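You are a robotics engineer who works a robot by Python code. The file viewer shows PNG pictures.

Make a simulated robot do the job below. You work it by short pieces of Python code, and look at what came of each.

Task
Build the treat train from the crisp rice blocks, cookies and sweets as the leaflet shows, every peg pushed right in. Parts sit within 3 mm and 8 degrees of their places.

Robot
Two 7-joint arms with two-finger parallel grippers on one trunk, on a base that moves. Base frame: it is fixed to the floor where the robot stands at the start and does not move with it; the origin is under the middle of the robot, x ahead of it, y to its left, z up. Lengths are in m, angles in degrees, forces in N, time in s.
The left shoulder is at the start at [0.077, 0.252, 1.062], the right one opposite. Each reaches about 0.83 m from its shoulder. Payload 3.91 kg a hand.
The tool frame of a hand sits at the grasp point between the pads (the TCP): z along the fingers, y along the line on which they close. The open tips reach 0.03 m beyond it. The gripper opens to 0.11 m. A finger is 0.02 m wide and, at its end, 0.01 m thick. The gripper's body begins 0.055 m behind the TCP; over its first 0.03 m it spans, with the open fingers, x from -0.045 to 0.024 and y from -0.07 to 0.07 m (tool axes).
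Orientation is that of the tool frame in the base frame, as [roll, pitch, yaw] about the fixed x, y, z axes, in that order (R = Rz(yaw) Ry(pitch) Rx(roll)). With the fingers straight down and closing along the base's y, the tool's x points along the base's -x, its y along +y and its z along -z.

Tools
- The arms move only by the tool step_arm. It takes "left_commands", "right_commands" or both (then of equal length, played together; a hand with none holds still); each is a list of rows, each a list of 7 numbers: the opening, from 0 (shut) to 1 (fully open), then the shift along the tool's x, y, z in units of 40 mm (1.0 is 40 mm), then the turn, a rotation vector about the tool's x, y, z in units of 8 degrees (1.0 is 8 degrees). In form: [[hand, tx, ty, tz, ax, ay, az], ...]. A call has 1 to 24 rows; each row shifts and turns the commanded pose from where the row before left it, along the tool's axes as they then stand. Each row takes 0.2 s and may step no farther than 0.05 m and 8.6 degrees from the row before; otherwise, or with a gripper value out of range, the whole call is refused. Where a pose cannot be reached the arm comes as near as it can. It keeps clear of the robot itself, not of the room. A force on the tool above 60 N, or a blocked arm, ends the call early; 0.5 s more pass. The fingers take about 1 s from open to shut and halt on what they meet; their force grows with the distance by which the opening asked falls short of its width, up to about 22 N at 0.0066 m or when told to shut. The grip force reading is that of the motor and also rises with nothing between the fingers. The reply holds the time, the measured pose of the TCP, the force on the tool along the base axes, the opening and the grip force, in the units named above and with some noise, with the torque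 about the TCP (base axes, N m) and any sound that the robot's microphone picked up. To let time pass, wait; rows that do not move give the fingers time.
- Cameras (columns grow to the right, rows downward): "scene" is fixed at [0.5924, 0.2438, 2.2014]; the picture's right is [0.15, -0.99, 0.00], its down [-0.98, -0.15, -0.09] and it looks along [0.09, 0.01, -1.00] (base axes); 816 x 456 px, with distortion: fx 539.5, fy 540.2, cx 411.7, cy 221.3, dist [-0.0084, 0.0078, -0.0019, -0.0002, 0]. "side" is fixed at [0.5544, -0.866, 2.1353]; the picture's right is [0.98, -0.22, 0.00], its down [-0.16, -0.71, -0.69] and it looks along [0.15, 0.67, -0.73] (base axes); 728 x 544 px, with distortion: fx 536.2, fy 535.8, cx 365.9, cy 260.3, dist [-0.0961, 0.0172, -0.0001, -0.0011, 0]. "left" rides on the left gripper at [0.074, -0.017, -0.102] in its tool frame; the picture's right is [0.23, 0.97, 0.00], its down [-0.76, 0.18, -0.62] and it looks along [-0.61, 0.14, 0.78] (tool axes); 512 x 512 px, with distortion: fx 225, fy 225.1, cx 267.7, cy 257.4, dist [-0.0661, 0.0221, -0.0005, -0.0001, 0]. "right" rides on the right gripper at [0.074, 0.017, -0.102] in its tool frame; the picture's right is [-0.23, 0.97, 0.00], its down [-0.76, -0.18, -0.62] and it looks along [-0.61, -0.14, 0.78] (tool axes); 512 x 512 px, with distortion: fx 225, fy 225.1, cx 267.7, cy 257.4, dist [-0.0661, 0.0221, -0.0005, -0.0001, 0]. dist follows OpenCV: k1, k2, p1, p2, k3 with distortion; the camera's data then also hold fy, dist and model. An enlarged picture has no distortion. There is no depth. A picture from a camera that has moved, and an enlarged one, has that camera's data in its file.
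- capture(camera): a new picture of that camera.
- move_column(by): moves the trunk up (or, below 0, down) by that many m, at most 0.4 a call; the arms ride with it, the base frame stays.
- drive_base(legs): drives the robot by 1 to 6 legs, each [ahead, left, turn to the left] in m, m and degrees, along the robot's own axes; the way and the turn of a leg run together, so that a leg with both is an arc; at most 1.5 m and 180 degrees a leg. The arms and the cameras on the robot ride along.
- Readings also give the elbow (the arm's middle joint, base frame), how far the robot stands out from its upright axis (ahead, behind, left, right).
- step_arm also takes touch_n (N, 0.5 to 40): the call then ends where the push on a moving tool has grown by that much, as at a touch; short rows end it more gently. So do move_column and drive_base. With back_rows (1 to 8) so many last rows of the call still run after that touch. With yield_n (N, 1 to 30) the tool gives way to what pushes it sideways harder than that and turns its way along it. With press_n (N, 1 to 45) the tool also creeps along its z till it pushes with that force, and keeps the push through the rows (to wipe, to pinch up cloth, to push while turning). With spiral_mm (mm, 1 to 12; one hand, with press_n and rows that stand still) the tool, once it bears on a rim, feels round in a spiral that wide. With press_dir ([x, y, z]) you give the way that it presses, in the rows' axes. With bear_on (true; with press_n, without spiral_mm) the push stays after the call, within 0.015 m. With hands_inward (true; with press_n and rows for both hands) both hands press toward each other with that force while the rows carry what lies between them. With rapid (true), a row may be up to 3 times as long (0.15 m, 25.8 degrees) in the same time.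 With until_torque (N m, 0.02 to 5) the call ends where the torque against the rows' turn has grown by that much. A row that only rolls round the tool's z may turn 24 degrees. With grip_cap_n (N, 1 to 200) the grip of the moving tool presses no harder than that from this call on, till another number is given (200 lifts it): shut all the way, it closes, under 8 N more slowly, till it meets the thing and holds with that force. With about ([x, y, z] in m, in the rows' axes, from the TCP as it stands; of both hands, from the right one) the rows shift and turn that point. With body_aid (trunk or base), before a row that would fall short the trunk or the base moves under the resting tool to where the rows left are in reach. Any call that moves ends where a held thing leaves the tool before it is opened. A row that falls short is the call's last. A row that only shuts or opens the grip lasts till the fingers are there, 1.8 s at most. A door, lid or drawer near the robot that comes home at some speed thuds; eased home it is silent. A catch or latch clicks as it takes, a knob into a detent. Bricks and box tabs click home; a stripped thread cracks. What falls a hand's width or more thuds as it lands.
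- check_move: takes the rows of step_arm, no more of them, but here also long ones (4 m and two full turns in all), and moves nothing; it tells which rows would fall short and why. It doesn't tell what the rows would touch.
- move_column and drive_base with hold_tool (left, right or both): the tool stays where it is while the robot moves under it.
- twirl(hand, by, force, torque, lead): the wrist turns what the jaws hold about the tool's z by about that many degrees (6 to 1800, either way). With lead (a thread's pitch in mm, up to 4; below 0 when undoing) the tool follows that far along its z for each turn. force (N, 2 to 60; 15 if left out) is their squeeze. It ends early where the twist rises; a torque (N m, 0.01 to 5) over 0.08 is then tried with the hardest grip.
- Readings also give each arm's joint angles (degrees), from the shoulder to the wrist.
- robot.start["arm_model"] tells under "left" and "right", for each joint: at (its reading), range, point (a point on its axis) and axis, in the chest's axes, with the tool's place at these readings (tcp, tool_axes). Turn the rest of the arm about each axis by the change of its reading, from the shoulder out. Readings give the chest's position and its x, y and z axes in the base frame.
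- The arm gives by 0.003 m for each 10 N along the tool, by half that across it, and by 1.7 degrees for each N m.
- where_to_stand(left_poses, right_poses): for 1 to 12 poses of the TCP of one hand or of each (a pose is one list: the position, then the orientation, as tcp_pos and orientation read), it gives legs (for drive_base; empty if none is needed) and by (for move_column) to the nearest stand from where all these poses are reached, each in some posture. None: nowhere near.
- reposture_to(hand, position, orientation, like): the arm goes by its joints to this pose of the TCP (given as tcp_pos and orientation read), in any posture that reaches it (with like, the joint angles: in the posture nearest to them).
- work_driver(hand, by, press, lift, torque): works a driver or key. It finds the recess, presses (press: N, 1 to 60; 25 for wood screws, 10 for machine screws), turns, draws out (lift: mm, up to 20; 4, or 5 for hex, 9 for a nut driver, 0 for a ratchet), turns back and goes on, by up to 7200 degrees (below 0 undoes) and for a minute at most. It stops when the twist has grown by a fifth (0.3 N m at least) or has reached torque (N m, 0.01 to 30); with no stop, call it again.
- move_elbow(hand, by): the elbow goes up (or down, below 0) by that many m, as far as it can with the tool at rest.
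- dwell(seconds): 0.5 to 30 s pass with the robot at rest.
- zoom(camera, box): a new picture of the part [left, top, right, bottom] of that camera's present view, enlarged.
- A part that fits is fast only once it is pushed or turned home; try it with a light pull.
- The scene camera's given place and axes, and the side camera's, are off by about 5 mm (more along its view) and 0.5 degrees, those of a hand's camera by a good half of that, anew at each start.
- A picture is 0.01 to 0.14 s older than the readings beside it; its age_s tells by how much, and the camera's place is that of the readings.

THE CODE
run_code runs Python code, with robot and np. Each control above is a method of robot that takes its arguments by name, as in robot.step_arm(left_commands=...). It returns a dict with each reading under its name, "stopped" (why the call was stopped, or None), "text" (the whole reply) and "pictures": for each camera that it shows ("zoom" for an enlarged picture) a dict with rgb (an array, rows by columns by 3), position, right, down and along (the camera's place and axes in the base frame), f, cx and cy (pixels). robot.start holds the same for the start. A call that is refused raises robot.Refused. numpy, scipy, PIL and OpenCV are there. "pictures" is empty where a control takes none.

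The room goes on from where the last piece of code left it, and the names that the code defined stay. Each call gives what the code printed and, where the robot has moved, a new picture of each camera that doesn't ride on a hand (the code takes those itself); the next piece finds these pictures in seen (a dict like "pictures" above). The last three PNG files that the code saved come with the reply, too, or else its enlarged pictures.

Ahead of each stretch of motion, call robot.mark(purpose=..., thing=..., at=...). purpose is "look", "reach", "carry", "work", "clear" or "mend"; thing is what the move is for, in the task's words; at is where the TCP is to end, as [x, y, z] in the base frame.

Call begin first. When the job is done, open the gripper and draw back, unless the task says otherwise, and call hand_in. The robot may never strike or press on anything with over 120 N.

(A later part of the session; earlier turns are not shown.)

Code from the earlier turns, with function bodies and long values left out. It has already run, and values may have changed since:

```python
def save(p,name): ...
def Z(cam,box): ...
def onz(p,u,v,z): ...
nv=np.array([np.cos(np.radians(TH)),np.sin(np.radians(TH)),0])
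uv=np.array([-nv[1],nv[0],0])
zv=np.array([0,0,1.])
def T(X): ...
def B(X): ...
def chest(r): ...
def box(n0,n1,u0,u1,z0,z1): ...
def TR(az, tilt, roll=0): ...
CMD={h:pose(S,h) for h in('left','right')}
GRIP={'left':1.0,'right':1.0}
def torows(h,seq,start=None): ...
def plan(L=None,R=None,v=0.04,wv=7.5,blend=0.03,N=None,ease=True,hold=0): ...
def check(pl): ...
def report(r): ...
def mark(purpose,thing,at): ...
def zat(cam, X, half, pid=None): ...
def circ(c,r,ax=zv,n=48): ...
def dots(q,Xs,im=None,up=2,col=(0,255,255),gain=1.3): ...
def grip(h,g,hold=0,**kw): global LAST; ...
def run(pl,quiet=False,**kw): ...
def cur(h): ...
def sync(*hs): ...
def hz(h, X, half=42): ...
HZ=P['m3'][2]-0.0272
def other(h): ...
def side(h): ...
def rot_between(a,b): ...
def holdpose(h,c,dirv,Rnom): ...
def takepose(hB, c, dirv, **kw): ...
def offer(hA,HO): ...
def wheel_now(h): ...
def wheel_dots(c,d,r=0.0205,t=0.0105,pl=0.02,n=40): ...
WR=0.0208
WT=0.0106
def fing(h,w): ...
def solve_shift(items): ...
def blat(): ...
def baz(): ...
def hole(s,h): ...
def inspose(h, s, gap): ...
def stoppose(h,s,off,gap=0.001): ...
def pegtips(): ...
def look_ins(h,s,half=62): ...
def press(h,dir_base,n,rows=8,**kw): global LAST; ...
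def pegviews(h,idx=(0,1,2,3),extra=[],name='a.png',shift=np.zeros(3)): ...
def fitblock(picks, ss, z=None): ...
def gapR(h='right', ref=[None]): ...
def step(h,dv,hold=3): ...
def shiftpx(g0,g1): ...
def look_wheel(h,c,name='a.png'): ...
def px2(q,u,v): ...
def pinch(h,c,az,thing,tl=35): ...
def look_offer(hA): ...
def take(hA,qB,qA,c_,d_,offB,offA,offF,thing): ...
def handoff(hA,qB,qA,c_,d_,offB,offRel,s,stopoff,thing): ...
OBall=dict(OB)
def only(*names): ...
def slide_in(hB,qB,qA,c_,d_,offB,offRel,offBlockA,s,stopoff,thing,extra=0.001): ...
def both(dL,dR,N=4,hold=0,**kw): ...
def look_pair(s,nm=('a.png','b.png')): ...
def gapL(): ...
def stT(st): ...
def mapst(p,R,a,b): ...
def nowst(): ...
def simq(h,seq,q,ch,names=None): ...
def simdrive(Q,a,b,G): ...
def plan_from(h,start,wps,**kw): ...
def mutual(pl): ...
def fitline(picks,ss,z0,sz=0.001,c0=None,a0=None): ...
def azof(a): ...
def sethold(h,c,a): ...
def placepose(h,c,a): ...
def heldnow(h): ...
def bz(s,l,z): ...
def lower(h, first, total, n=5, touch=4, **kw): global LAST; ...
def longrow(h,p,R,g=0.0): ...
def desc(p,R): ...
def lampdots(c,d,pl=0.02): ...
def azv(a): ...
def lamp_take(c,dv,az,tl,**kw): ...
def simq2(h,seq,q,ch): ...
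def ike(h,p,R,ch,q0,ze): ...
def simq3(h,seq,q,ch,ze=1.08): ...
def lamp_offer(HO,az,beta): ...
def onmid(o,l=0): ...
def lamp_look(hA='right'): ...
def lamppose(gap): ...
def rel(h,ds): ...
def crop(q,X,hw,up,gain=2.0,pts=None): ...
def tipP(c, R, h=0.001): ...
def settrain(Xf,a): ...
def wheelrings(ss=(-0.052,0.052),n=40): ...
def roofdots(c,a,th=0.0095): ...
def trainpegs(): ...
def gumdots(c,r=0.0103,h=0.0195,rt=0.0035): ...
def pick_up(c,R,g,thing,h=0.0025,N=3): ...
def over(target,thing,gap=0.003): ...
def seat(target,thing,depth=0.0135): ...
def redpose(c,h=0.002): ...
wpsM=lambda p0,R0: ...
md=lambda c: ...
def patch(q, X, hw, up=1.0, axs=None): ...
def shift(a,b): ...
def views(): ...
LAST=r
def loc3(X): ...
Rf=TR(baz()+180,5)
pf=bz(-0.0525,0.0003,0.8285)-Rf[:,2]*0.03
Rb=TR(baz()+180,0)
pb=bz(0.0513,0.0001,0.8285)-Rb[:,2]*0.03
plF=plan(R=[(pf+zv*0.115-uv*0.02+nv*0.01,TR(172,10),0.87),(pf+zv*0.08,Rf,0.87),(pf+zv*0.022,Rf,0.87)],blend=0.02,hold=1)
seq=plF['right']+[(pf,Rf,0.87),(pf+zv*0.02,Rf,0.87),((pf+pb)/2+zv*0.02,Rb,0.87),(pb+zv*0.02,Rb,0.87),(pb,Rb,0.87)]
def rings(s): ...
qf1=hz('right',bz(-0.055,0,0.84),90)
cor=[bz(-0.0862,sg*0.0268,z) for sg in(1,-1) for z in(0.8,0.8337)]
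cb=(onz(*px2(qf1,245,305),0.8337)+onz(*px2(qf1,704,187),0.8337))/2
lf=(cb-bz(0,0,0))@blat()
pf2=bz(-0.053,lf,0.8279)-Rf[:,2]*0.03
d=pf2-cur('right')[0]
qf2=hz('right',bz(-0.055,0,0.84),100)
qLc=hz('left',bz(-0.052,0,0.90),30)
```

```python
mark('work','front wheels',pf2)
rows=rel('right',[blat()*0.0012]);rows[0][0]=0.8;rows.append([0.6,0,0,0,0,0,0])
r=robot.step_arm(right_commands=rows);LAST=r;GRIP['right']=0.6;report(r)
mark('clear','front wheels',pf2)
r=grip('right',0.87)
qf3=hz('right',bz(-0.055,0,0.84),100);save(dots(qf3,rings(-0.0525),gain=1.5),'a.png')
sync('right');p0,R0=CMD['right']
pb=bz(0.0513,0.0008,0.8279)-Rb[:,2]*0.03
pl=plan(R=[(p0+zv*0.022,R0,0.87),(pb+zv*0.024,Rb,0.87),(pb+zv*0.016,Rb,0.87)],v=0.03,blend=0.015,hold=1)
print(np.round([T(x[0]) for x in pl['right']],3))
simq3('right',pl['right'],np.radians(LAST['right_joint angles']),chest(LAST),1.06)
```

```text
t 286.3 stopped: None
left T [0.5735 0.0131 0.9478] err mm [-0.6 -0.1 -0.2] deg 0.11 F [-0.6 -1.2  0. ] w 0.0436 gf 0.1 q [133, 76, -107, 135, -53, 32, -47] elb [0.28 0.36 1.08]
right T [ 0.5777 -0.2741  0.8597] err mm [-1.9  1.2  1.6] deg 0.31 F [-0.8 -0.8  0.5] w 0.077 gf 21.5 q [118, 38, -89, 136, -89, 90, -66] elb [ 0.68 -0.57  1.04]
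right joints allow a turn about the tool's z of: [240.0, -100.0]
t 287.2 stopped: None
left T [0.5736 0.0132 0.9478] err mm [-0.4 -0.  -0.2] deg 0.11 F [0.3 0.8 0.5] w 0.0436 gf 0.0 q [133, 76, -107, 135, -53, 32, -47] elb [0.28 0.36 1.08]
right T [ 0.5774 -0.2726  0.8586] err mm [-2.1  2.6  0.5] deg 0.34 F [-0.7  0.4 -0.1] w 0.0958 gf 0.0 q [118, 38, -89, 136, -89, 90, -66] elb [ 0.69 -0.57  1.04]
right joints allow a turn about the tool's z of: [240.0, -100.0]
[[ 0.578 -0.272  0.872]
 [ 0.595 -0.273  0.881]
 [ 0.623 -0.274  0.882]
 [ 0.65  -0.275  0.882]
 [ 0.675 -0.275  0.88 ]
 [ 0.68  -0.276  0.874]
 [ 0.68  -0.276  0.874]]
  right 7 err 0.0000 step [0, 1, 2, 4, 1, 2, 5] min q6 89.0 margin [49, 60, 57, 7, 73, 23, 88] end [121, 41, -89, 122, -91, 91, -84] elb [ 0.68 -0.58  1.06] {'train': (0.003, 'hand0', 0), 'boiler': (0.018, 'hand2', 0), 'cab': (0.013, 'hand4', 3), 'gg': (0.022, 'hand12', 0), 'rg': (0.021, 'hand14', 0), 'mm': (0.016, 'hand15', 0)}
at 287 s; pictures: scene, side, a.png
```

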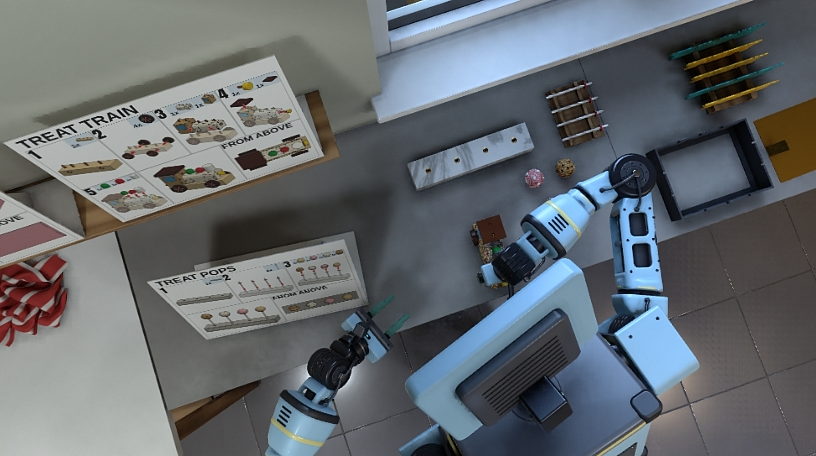

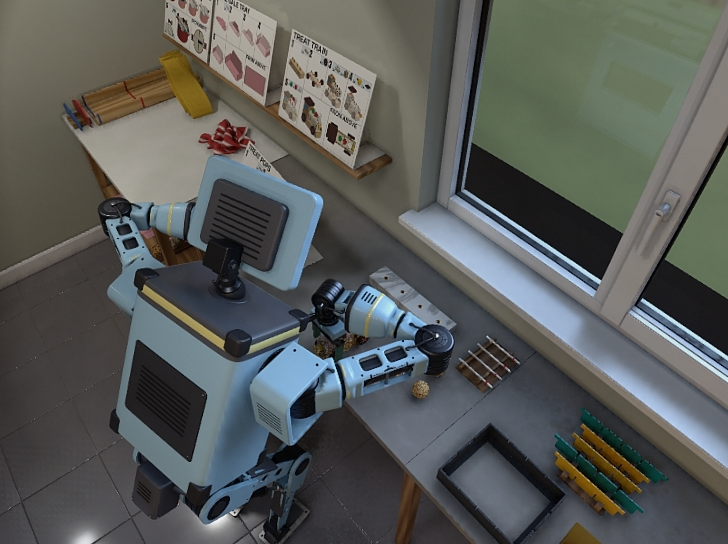

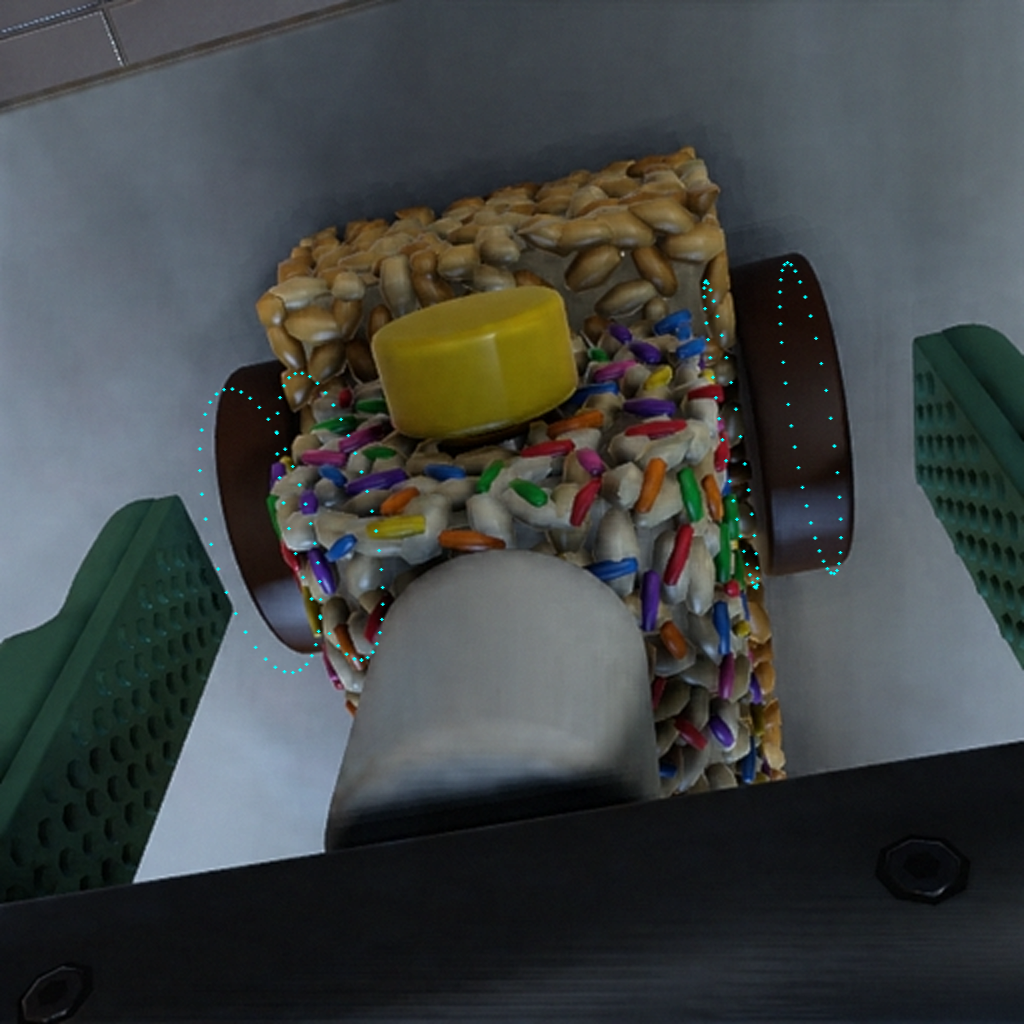

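```python
mark('reach','rear wheels',pb+zv*0.016)
r=run(pl,touch_n=6) if False else run(pl)
qb1=hz('right',bz(0.035,0,0.86),110);qLb=hz('left',bz(0.052,0.03,0.83),25)
rc_=[bz(0.0557-0.0287,sg*0.0287,0.9077) for sg in(1,-1)]
save(dots(qb1,np.vstack([rings(0.0513),rc_,[bz(0.0427,0,0.9077)]]),gain=1.5),'a.png');print(np.round(T(cur('right')[0]-pb)*1e3,2))
```

```text
t 288.8 stopped: None
left T [0.5736 0.0132 0.9478] err mm [-0.4 -0.  -0.2] deg 0.11 F [-0.5 -0.4 -0.1] w 0.0436 gf 0.0 q [134, 76, -107, 135, -53, 32, -47] elb [0.27 0.36 1.08]
right T [ 0.6806 -0.2765  0.8729] err mm [ 0.3 -0.8 -1. ] deg 0.42 F [-0.2  0.1  0.1] w 0.0958 gf 0.1 q [120, 41, -88, 122, -91, 91, -84] elb [ 0.68 -0.59  1.06]
right joints allow a turn about the tool's z of: [250.0, -80.0]
[-0.02 -0.64 15.43]
at 289 s; pictures: scene, side, a.png
```

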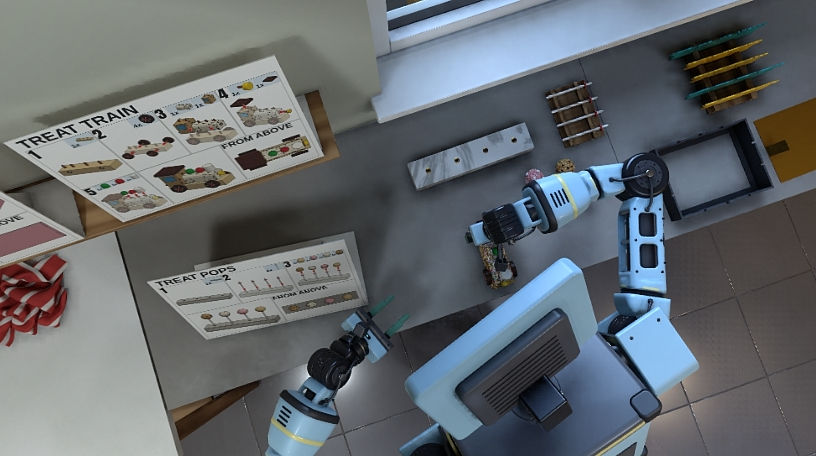

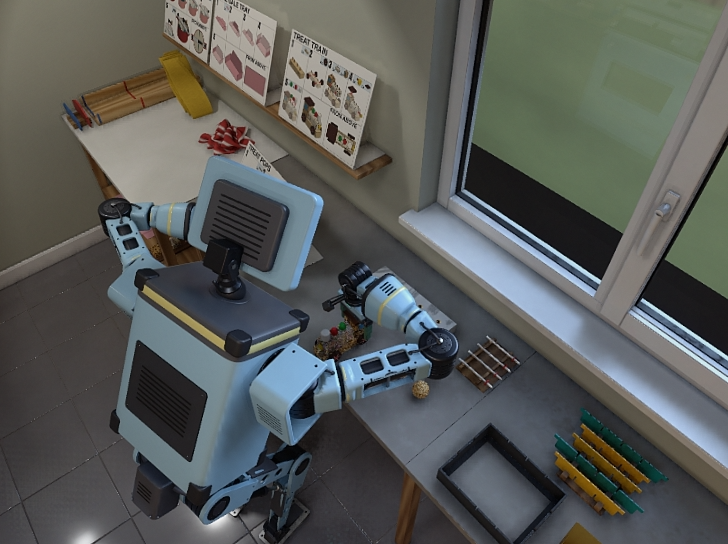

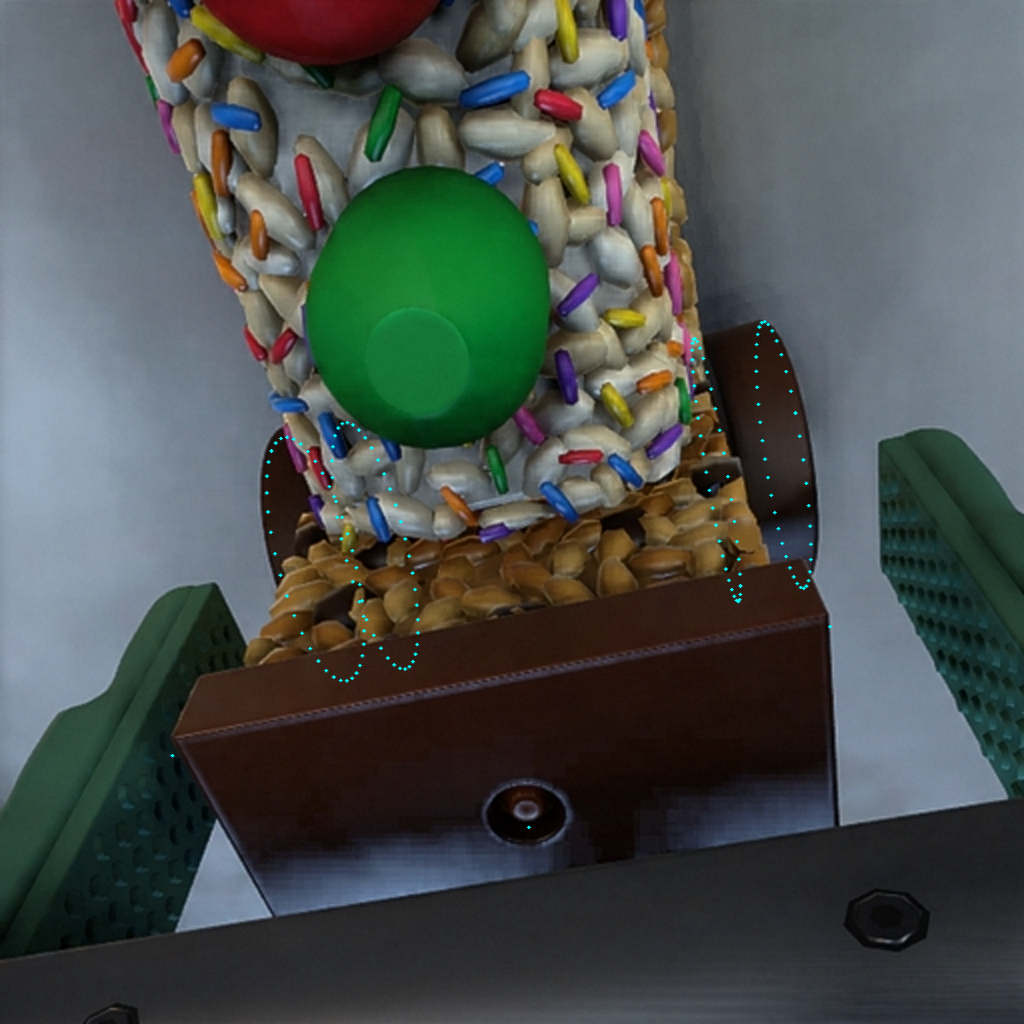

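```python
print(cur('right'))
print(T(cur('right')[0]), T(pb), GRIP)
```

```text
(array([0.73102478, 0.06821796, 0.8733327 ]), array([[-0.89507604, -0.44587803, -0.00562626],
       [-0.44589849,  0.89507823,  0.00308223],
       [ 0.00366165,  0.00526757, -0.99997942]]))
[ 0.68022759 -0.27629938  0.8733327 ] [ 0.6802507 -0.2756552  0.8579   ] {'left': 0.4, 'right': 0.87}
at 289 s; pictures: none, as the robot has not moved
```

```python
mark('reach','rear wheels',pb-nv*0.001)
r=lower('right', -nv*0.001-zv*0.005, -zv*0.0103, n=2, touch=4)
print(r['stopped'], T(cur('right')[0]))
q=hz('right',bz(0.0513,0,0.835),110); save(q['rgb'],'a.png')
q2=zat('side',bz(0.03,0,0.85),45); save(q2['rgb'],'b.png')
```

```text
t 289.9 stopped: None
left T [0.5736 0.0132 0.9478] err mm [-0.4 -0.  -0.2] deg 0.11 F [-0.8  0.6 -0.4] w 0.0436 gf 0.1 q [134, 76, -107, 135, -53, 32, -47] elb [0.27 0.36 1.08]
right T [ 0.6796 -0.2774  0.8579] err mm [ 0.1 -0.9  0.1] deg 0.11 F [-0.  -0.7  0. ] w 0.0958 gf 0.1 q [119, 41, -89, 123, -93, 90, -84] elb [ 0.68 -0.58  1.05]
right joints allow a turn about the tool's z of: [250.0, -80.0]
None [ 0.67957668 -0.27644586  0.85780049]
at 290 s; pictures: scene, side, a.png, b.png
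```

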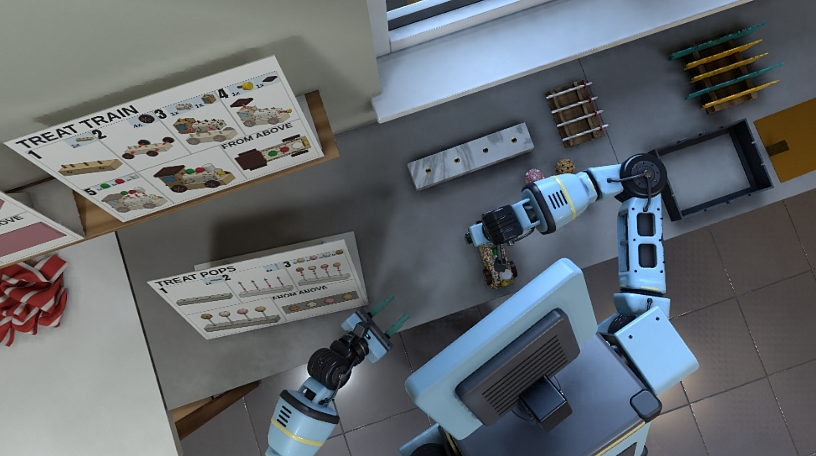

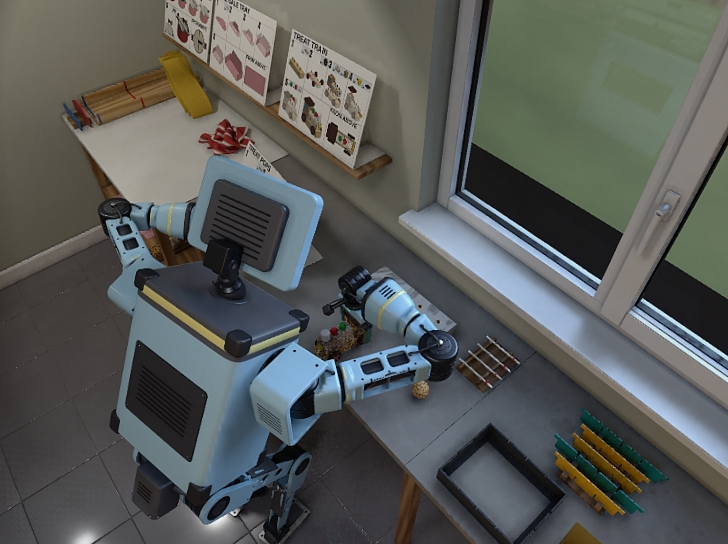

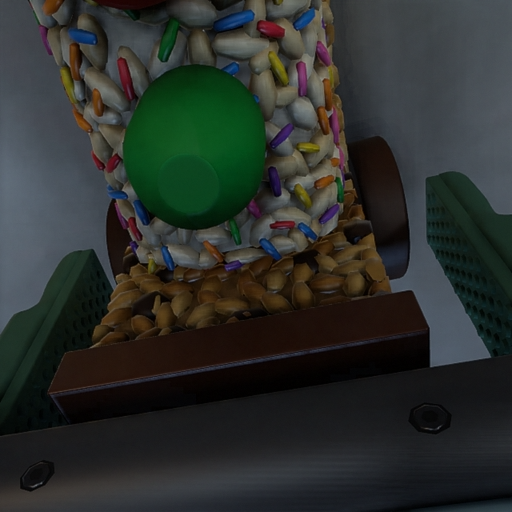

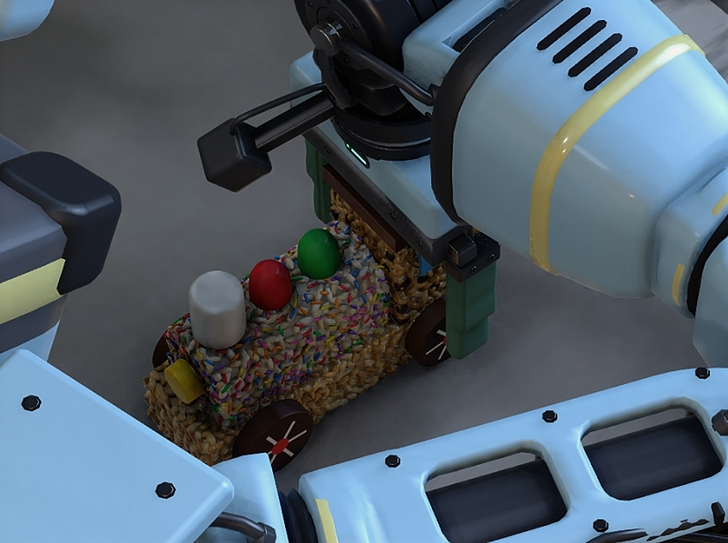

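```python
mark('work','rear wheels',cur('right')[0])
r=grip('right',0.6)
print(r['text'][:900])
q=hz('right',bz(0.0513,0,0.835),110); save(q['rgb'],'a.png')
q2=zat('side',bz(0.03,0,0.85),45); save(q2['rgb'],'b.png')
```

```text
t 295.1 stopped: None
left T [0.5736 0.0132 0.9478] err mm [-0.4 -0.  -0.2] deg 0.11 F [ 0.7  0.3 -0.2] w 0.0436 gf 0.1 q [134, 76, -107, 135, -53, 32, -47] elb [0.27 0.36 1.08]
right T [ 0.6796 -0.2774  0.8581] err mm [ 0.1 -0.9  0.3] deg 0.13 F [ 0.8 -0.9  0.2] w 0.0767 gf 21.9 q [119, 41, -89, 123, -93, 90, -83] elb [ 0.68 -0.58  1.05]
right joints allow a turn about the tool's z of: [250.0, -80.0]
clock: 295.1
left_tcp_pos: [0.503, 0.276, 0.9478]
left_orientation: [-179.9, -60.0, -40.8]
left_ft_force: [0.5, 0.6, -0.2]
left_mean force: [0.07, 0.05, 0.05]
left_torque: [-0.03, 0.03, 0.03]
left_gripper_width: 0.0436
left_finger_force: 0.1
left_joint angles: [133.5, 75.6, -106.9, 135.2, -52.7, 32.3, -47.0]
left_elbow: [0.0777, 0.4469, 1.0788]
right_tcp_pos: [0.731, 0.067, 0.8581]
right_orientation: [179.7, 0.0, -153.6]
right_ft_force: [1.1, -0.4, 0.2]
right_mean force: [0.01, -0.03, 0.4]
right_torque: [0.01, 0.0, -0.06]
right_gripper_width: 0.0767
right_finger_force: 21.9
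right_joint angles: [118.6, 41.3, -88.9, 122.6, -92.9, 90.1, -83.4]
right_elbow: [0.8712, -0.2064, 1.0457]
right joints allow a turn about the tool's z of: [250.0, -80.0]
trunk travel left (down, up): [-0.327, 0.188]
robot x, y, heading: [0.3155, -0.1006, 41.9]
stands out: [0.47, 0.311, 0.636, 0.512]
chest position: [
at 298 s; pictures: scene, side, a.png, b.png
```

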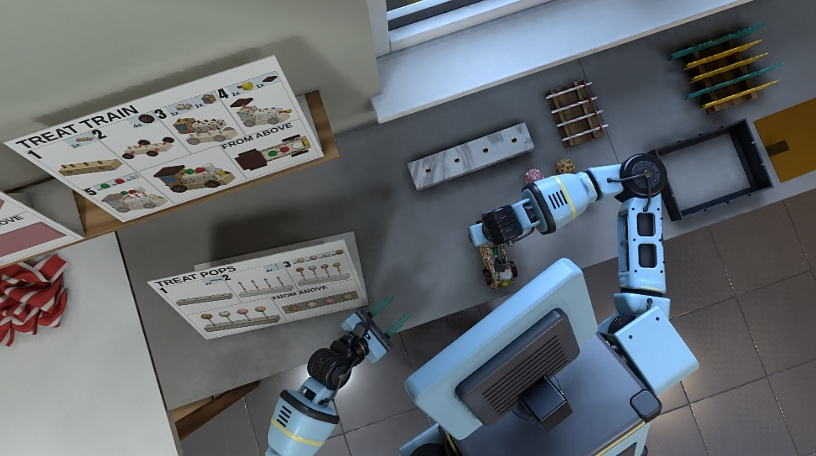

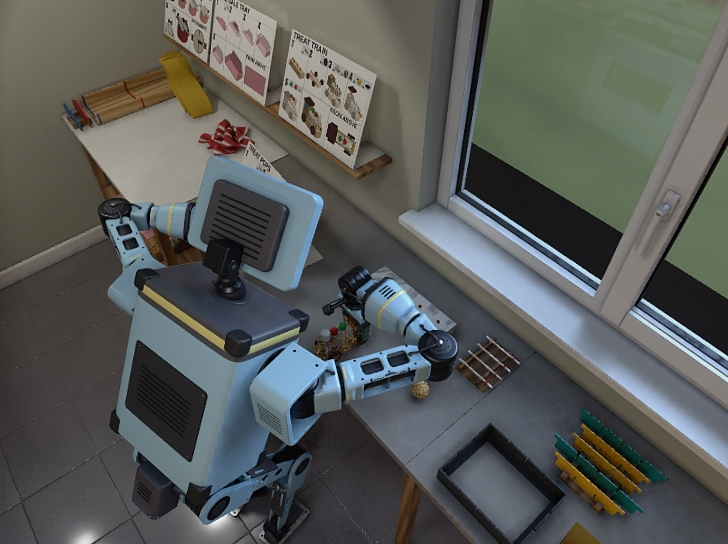

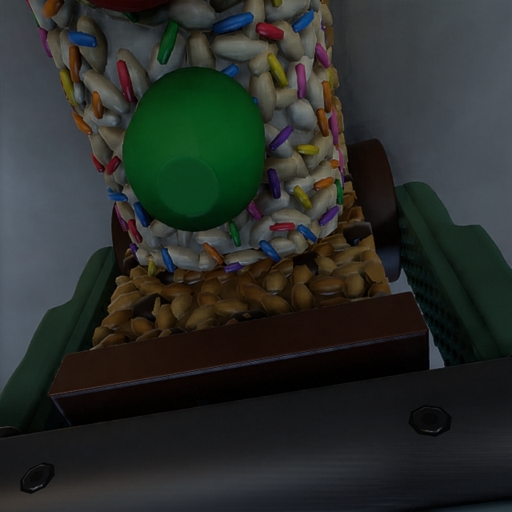

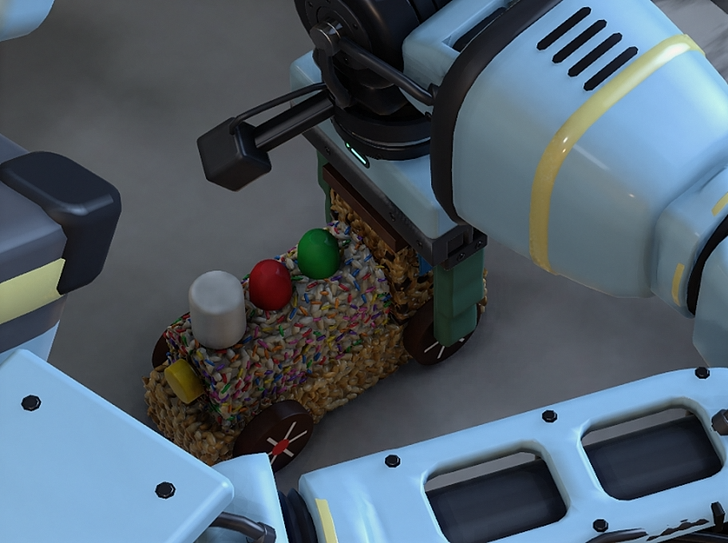

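```python
p,R=cur('right')
print(baz(), T(p))
pe=B([0.67,-0.42,0.99]); 
GRIP_b=GRIP['right']
GRIP['right']=0.87
pl=plan(R=[(p+zv*0.125,R,0.87),(pe,TR(150,25),0.87)],blend=0.03)
print(len(pl['right']))
for w in pl['right']: print(np.round(T(w[0]),4), w[2])
check(pl)
GRIP['right']=GRIP_b
```

```text
-0.6690176894781292 [ 0.67958421 -0.27647143  0.85800154]
10
[ 0.6796 -0.2764  0.8718] 0.8699999999999997
[ 0.6796 -0.2765  0.902 ] 0.8700000000000002
[ 0.6796 -0.2765  0.9421] 0.8700000000000002
[ 0.6792 -0.2817  0.975 ] 0.8700000000000002
[ 0.6777 -0.3042  0.9844] 0.8700000000000002
[ 0.6758 -0.3324  0.9857] 0.8700000000000002
[ 0.674  -0.3607  0.9871] 0.8700000000000002
[ 0.6721 -0.3889  0.9885] 0.8700000000000002
[ 0.6707 -0.4101  0.9895] 0.8699999999999997
[ 0.67 -0.42  0.99] 0.87
every row is in reach
at 301 s; pictures: scene, side
```

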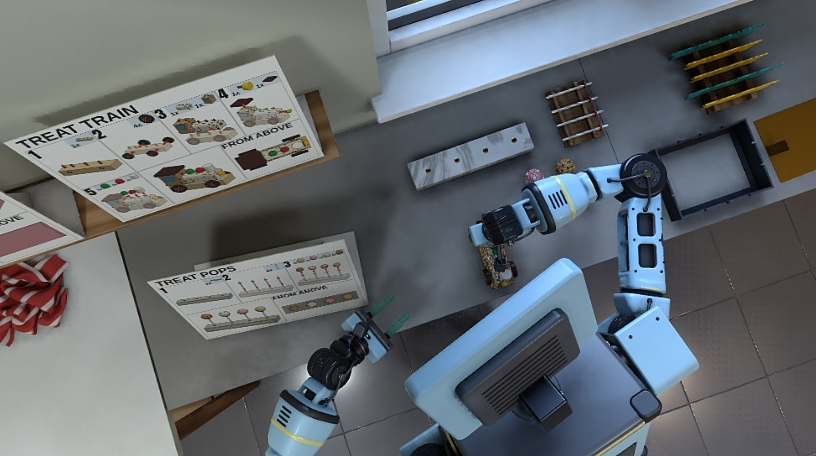

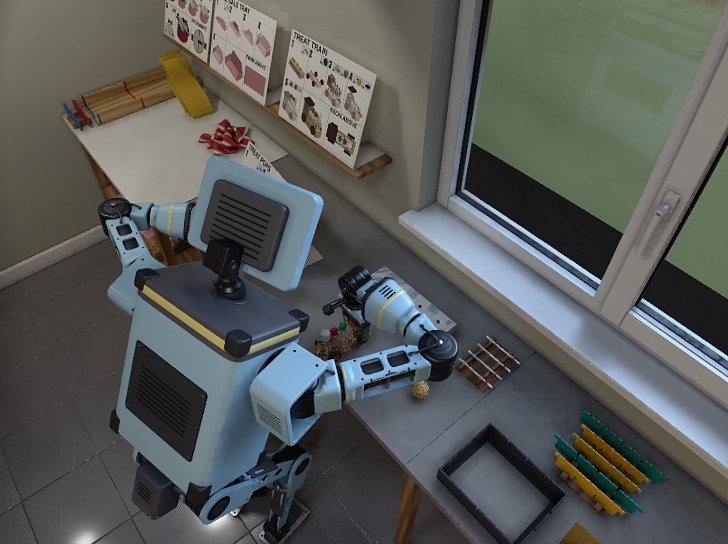

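```python
pe=B([0.67,-0.44,0.99])
mark('clear','treat train',pe)
r=grip('right',0.87)
assert r['right_gripper_width']>0.09, r['right_gripper_width']
p,R=CMD['right']
pl=plan(R=[(p+zv*0.125,R,0.87),(pe,TR(135,30),0.87)],blend=0.03)
check(pl)
r=run(pl)
X=bz(0,0,0.86)
qa=hz('right',X,90); qb=hz('left',X,60); qc=zat('scene',X,38); qd=zat('side',X,45)
save(np.hstack([qa['rgb'],qb['rgb']]),'a.png'); save(qc['rgb'],'b.png'); save(qd['rgb'],'c.png')
```

```text
t 302.3 stopped: None
left T [0.5736 0.0132 0.9478] err mm [-0.4 -0.  -0.2] deg 0.11 F [-0.5 -0.8 -0.3] w 0.0436 gf 0.0 q [134, 76, -107, 135, -53, 32, -47] elb [0.27 0.36 1.08]
right T [ 0.6796 -0.2773  0.8581] err mm [-0.  -0.9  0.3] deg 0.12 F [ 0.9 -0.1 -0.2] w 0.0959 gf 0.0 q [119, 41, -89, 123, -93, 90, -84] elb [ 0.68 -0.58  1.05]
right joints allow a turn about the tool's z of: [250.0, -80.0]
every row is in reach
t 305.0 stopped: None
left T [0.5736 0.0132 0.9477] err mm [-0.4 -0.  -0.3] deg 0.11 F [0.  0.4 0.5] w 0.0436 gf 0.1 q [133, 76, -107, 135, -53, 32, -48] elb [0.27 0.36 1.08]
right T [ 0.6718 -0.4409  0.9917] err mm [ 1.8 -0.9  1.7] deg 0.13 F [ 0.5  0.8 -0.5] w 0.0959 gf 0.0 q [122, 76, -74, 118, -53, 96, -72] elb [ 0.55 -0.74  1.07]
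right joints allow a turn about the tool's z of: [250.0, -100.0]
at 305 s; pictures: scene, side, a.png, b.png, c.png
```

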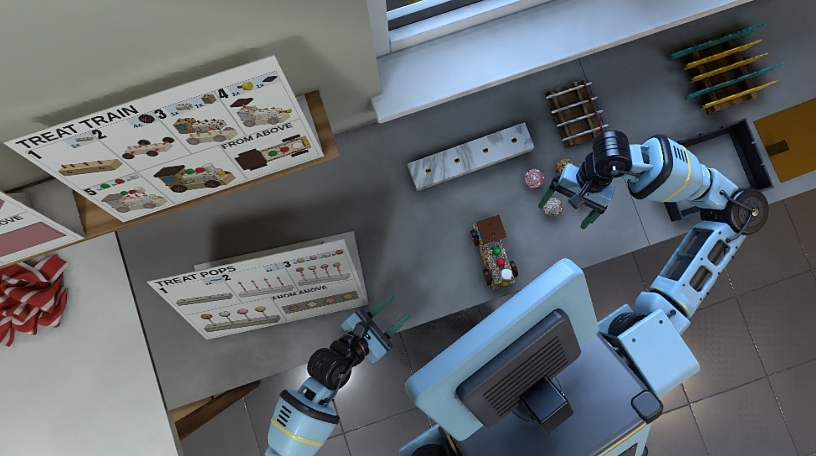

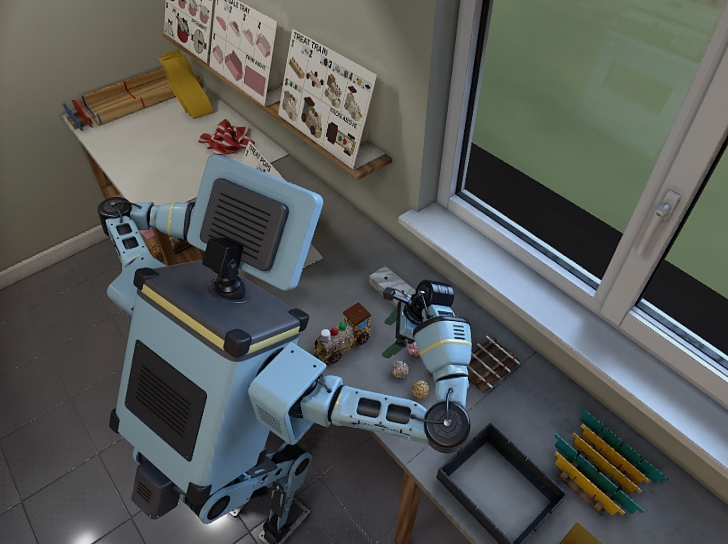

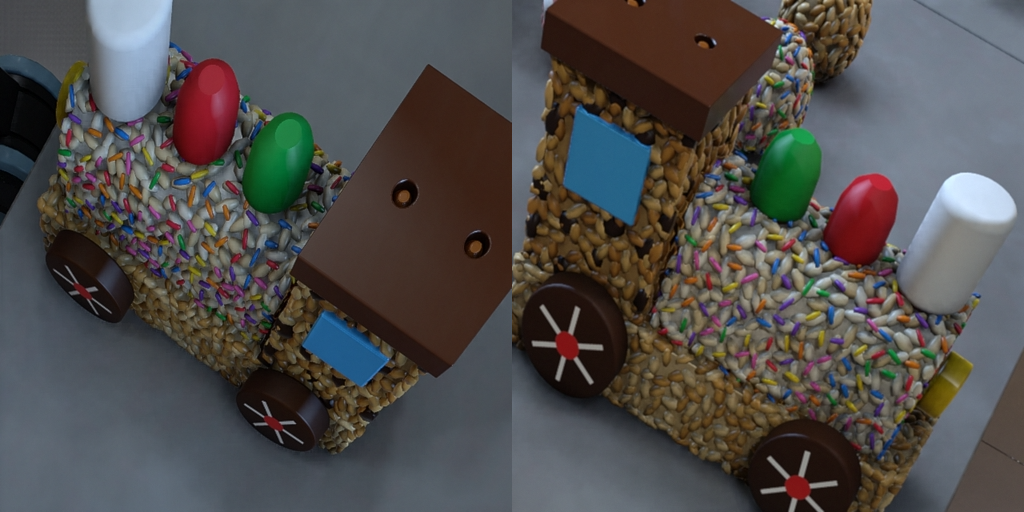

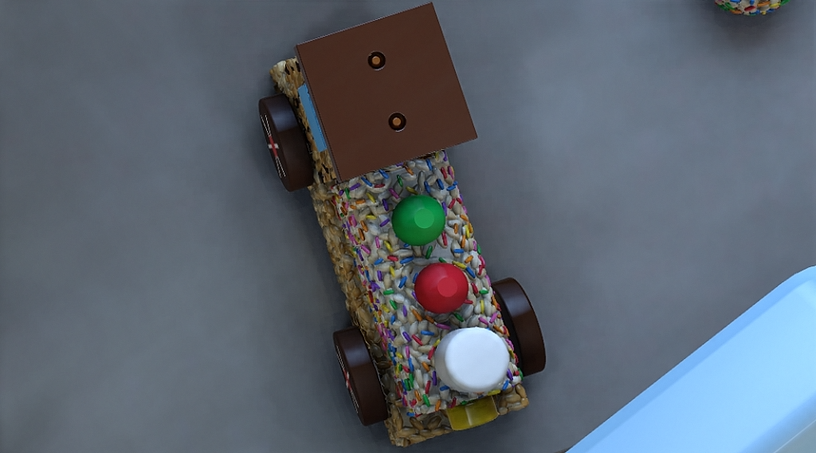

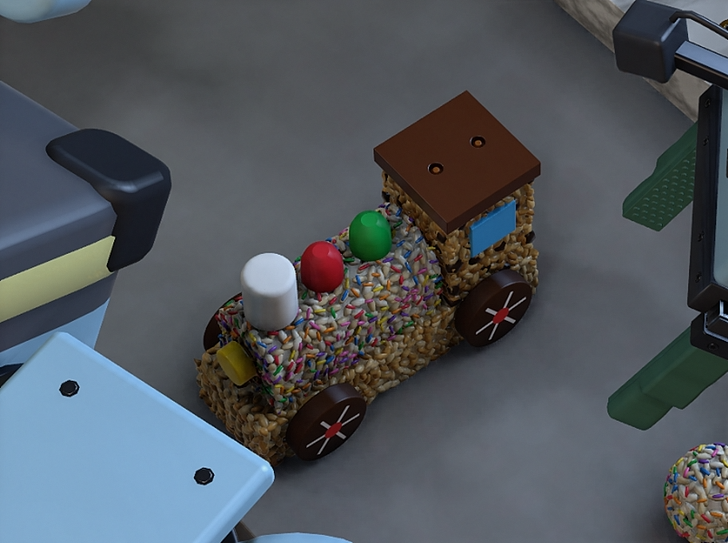

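```python
a=Z('scene',[150,115,325,213]); save(a['rgb'],'a.png')
b=Z('side',[280,75,375,170]); save(b['rgb'],'b.png')
qa=hz('right',bz(-0.045,0,0.85),55); qb=hz('left',bz(-0.05,0,0.85),42)
save(np.hstack([qa['rgb'],qb['rgb']]),'c.png')
```

```text
at 305 s; pictures: a.png, b.png, c.png
```

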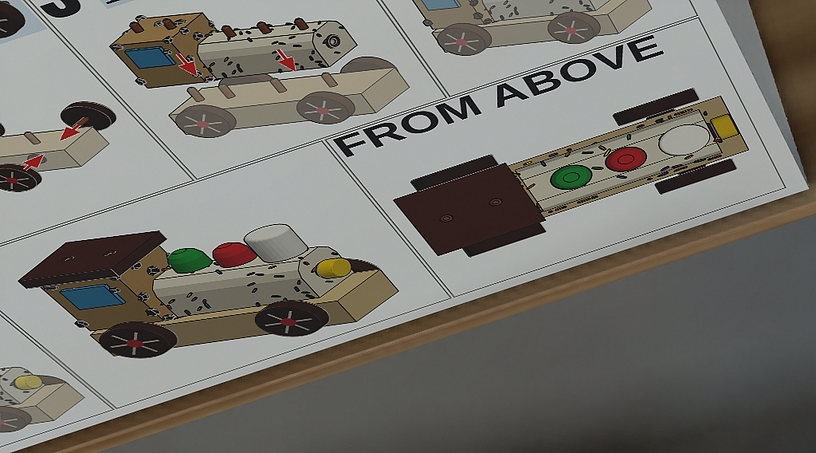

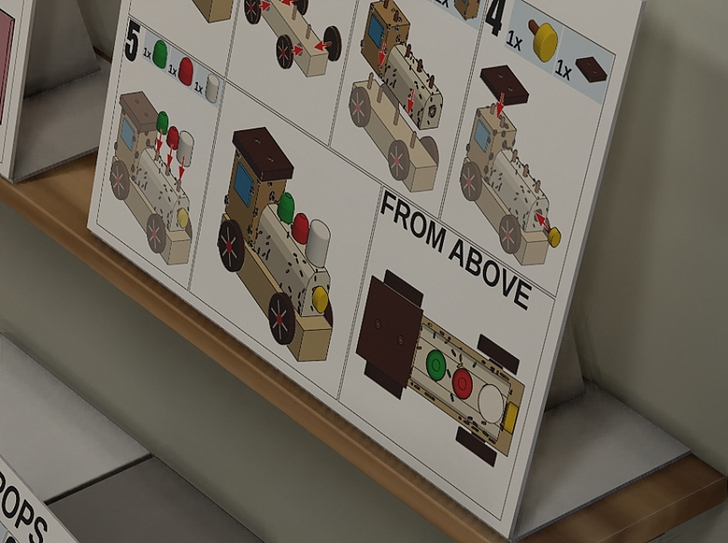

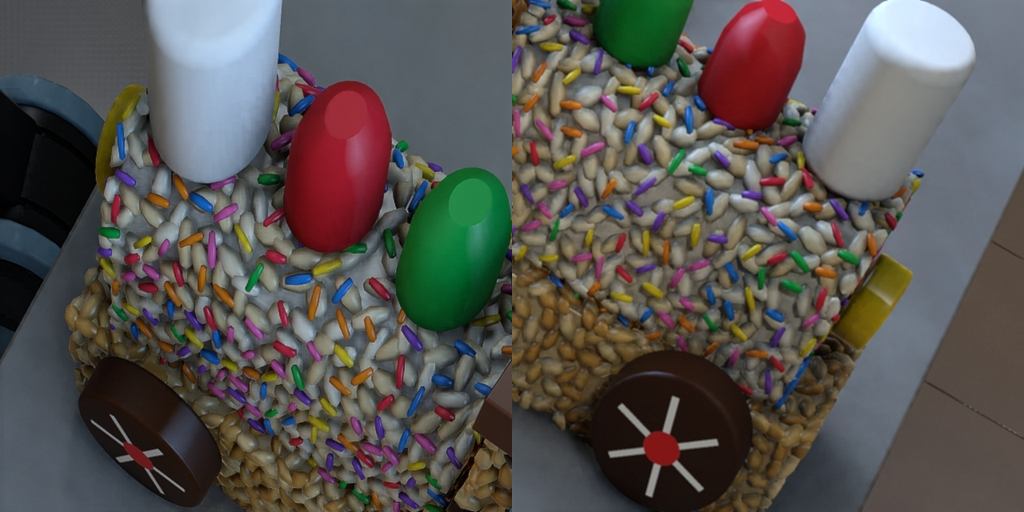

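```python
q=zat('scene',bz(0,0,0.84),38)
im=dots(q,np.vstack([rings(0.0513),rings(-0.0513)]),up=2,gain=1.6)
save(im[:, 350:1300],'a.png')
print(LAST['left_gripper_width'],LAST['right_gripper_width'])
```

```text
0.0436 0.0959
at 305 s; pictures: a.png
```

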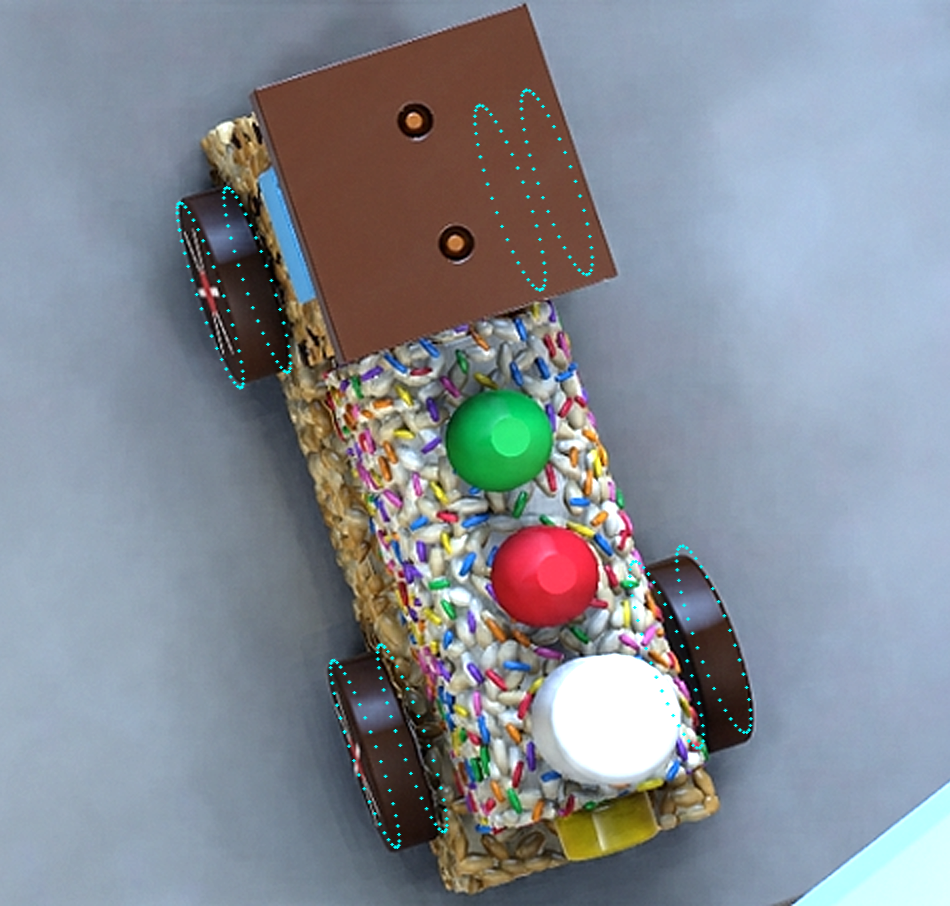

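Request:
hand_in()

```text
Handed in.
```

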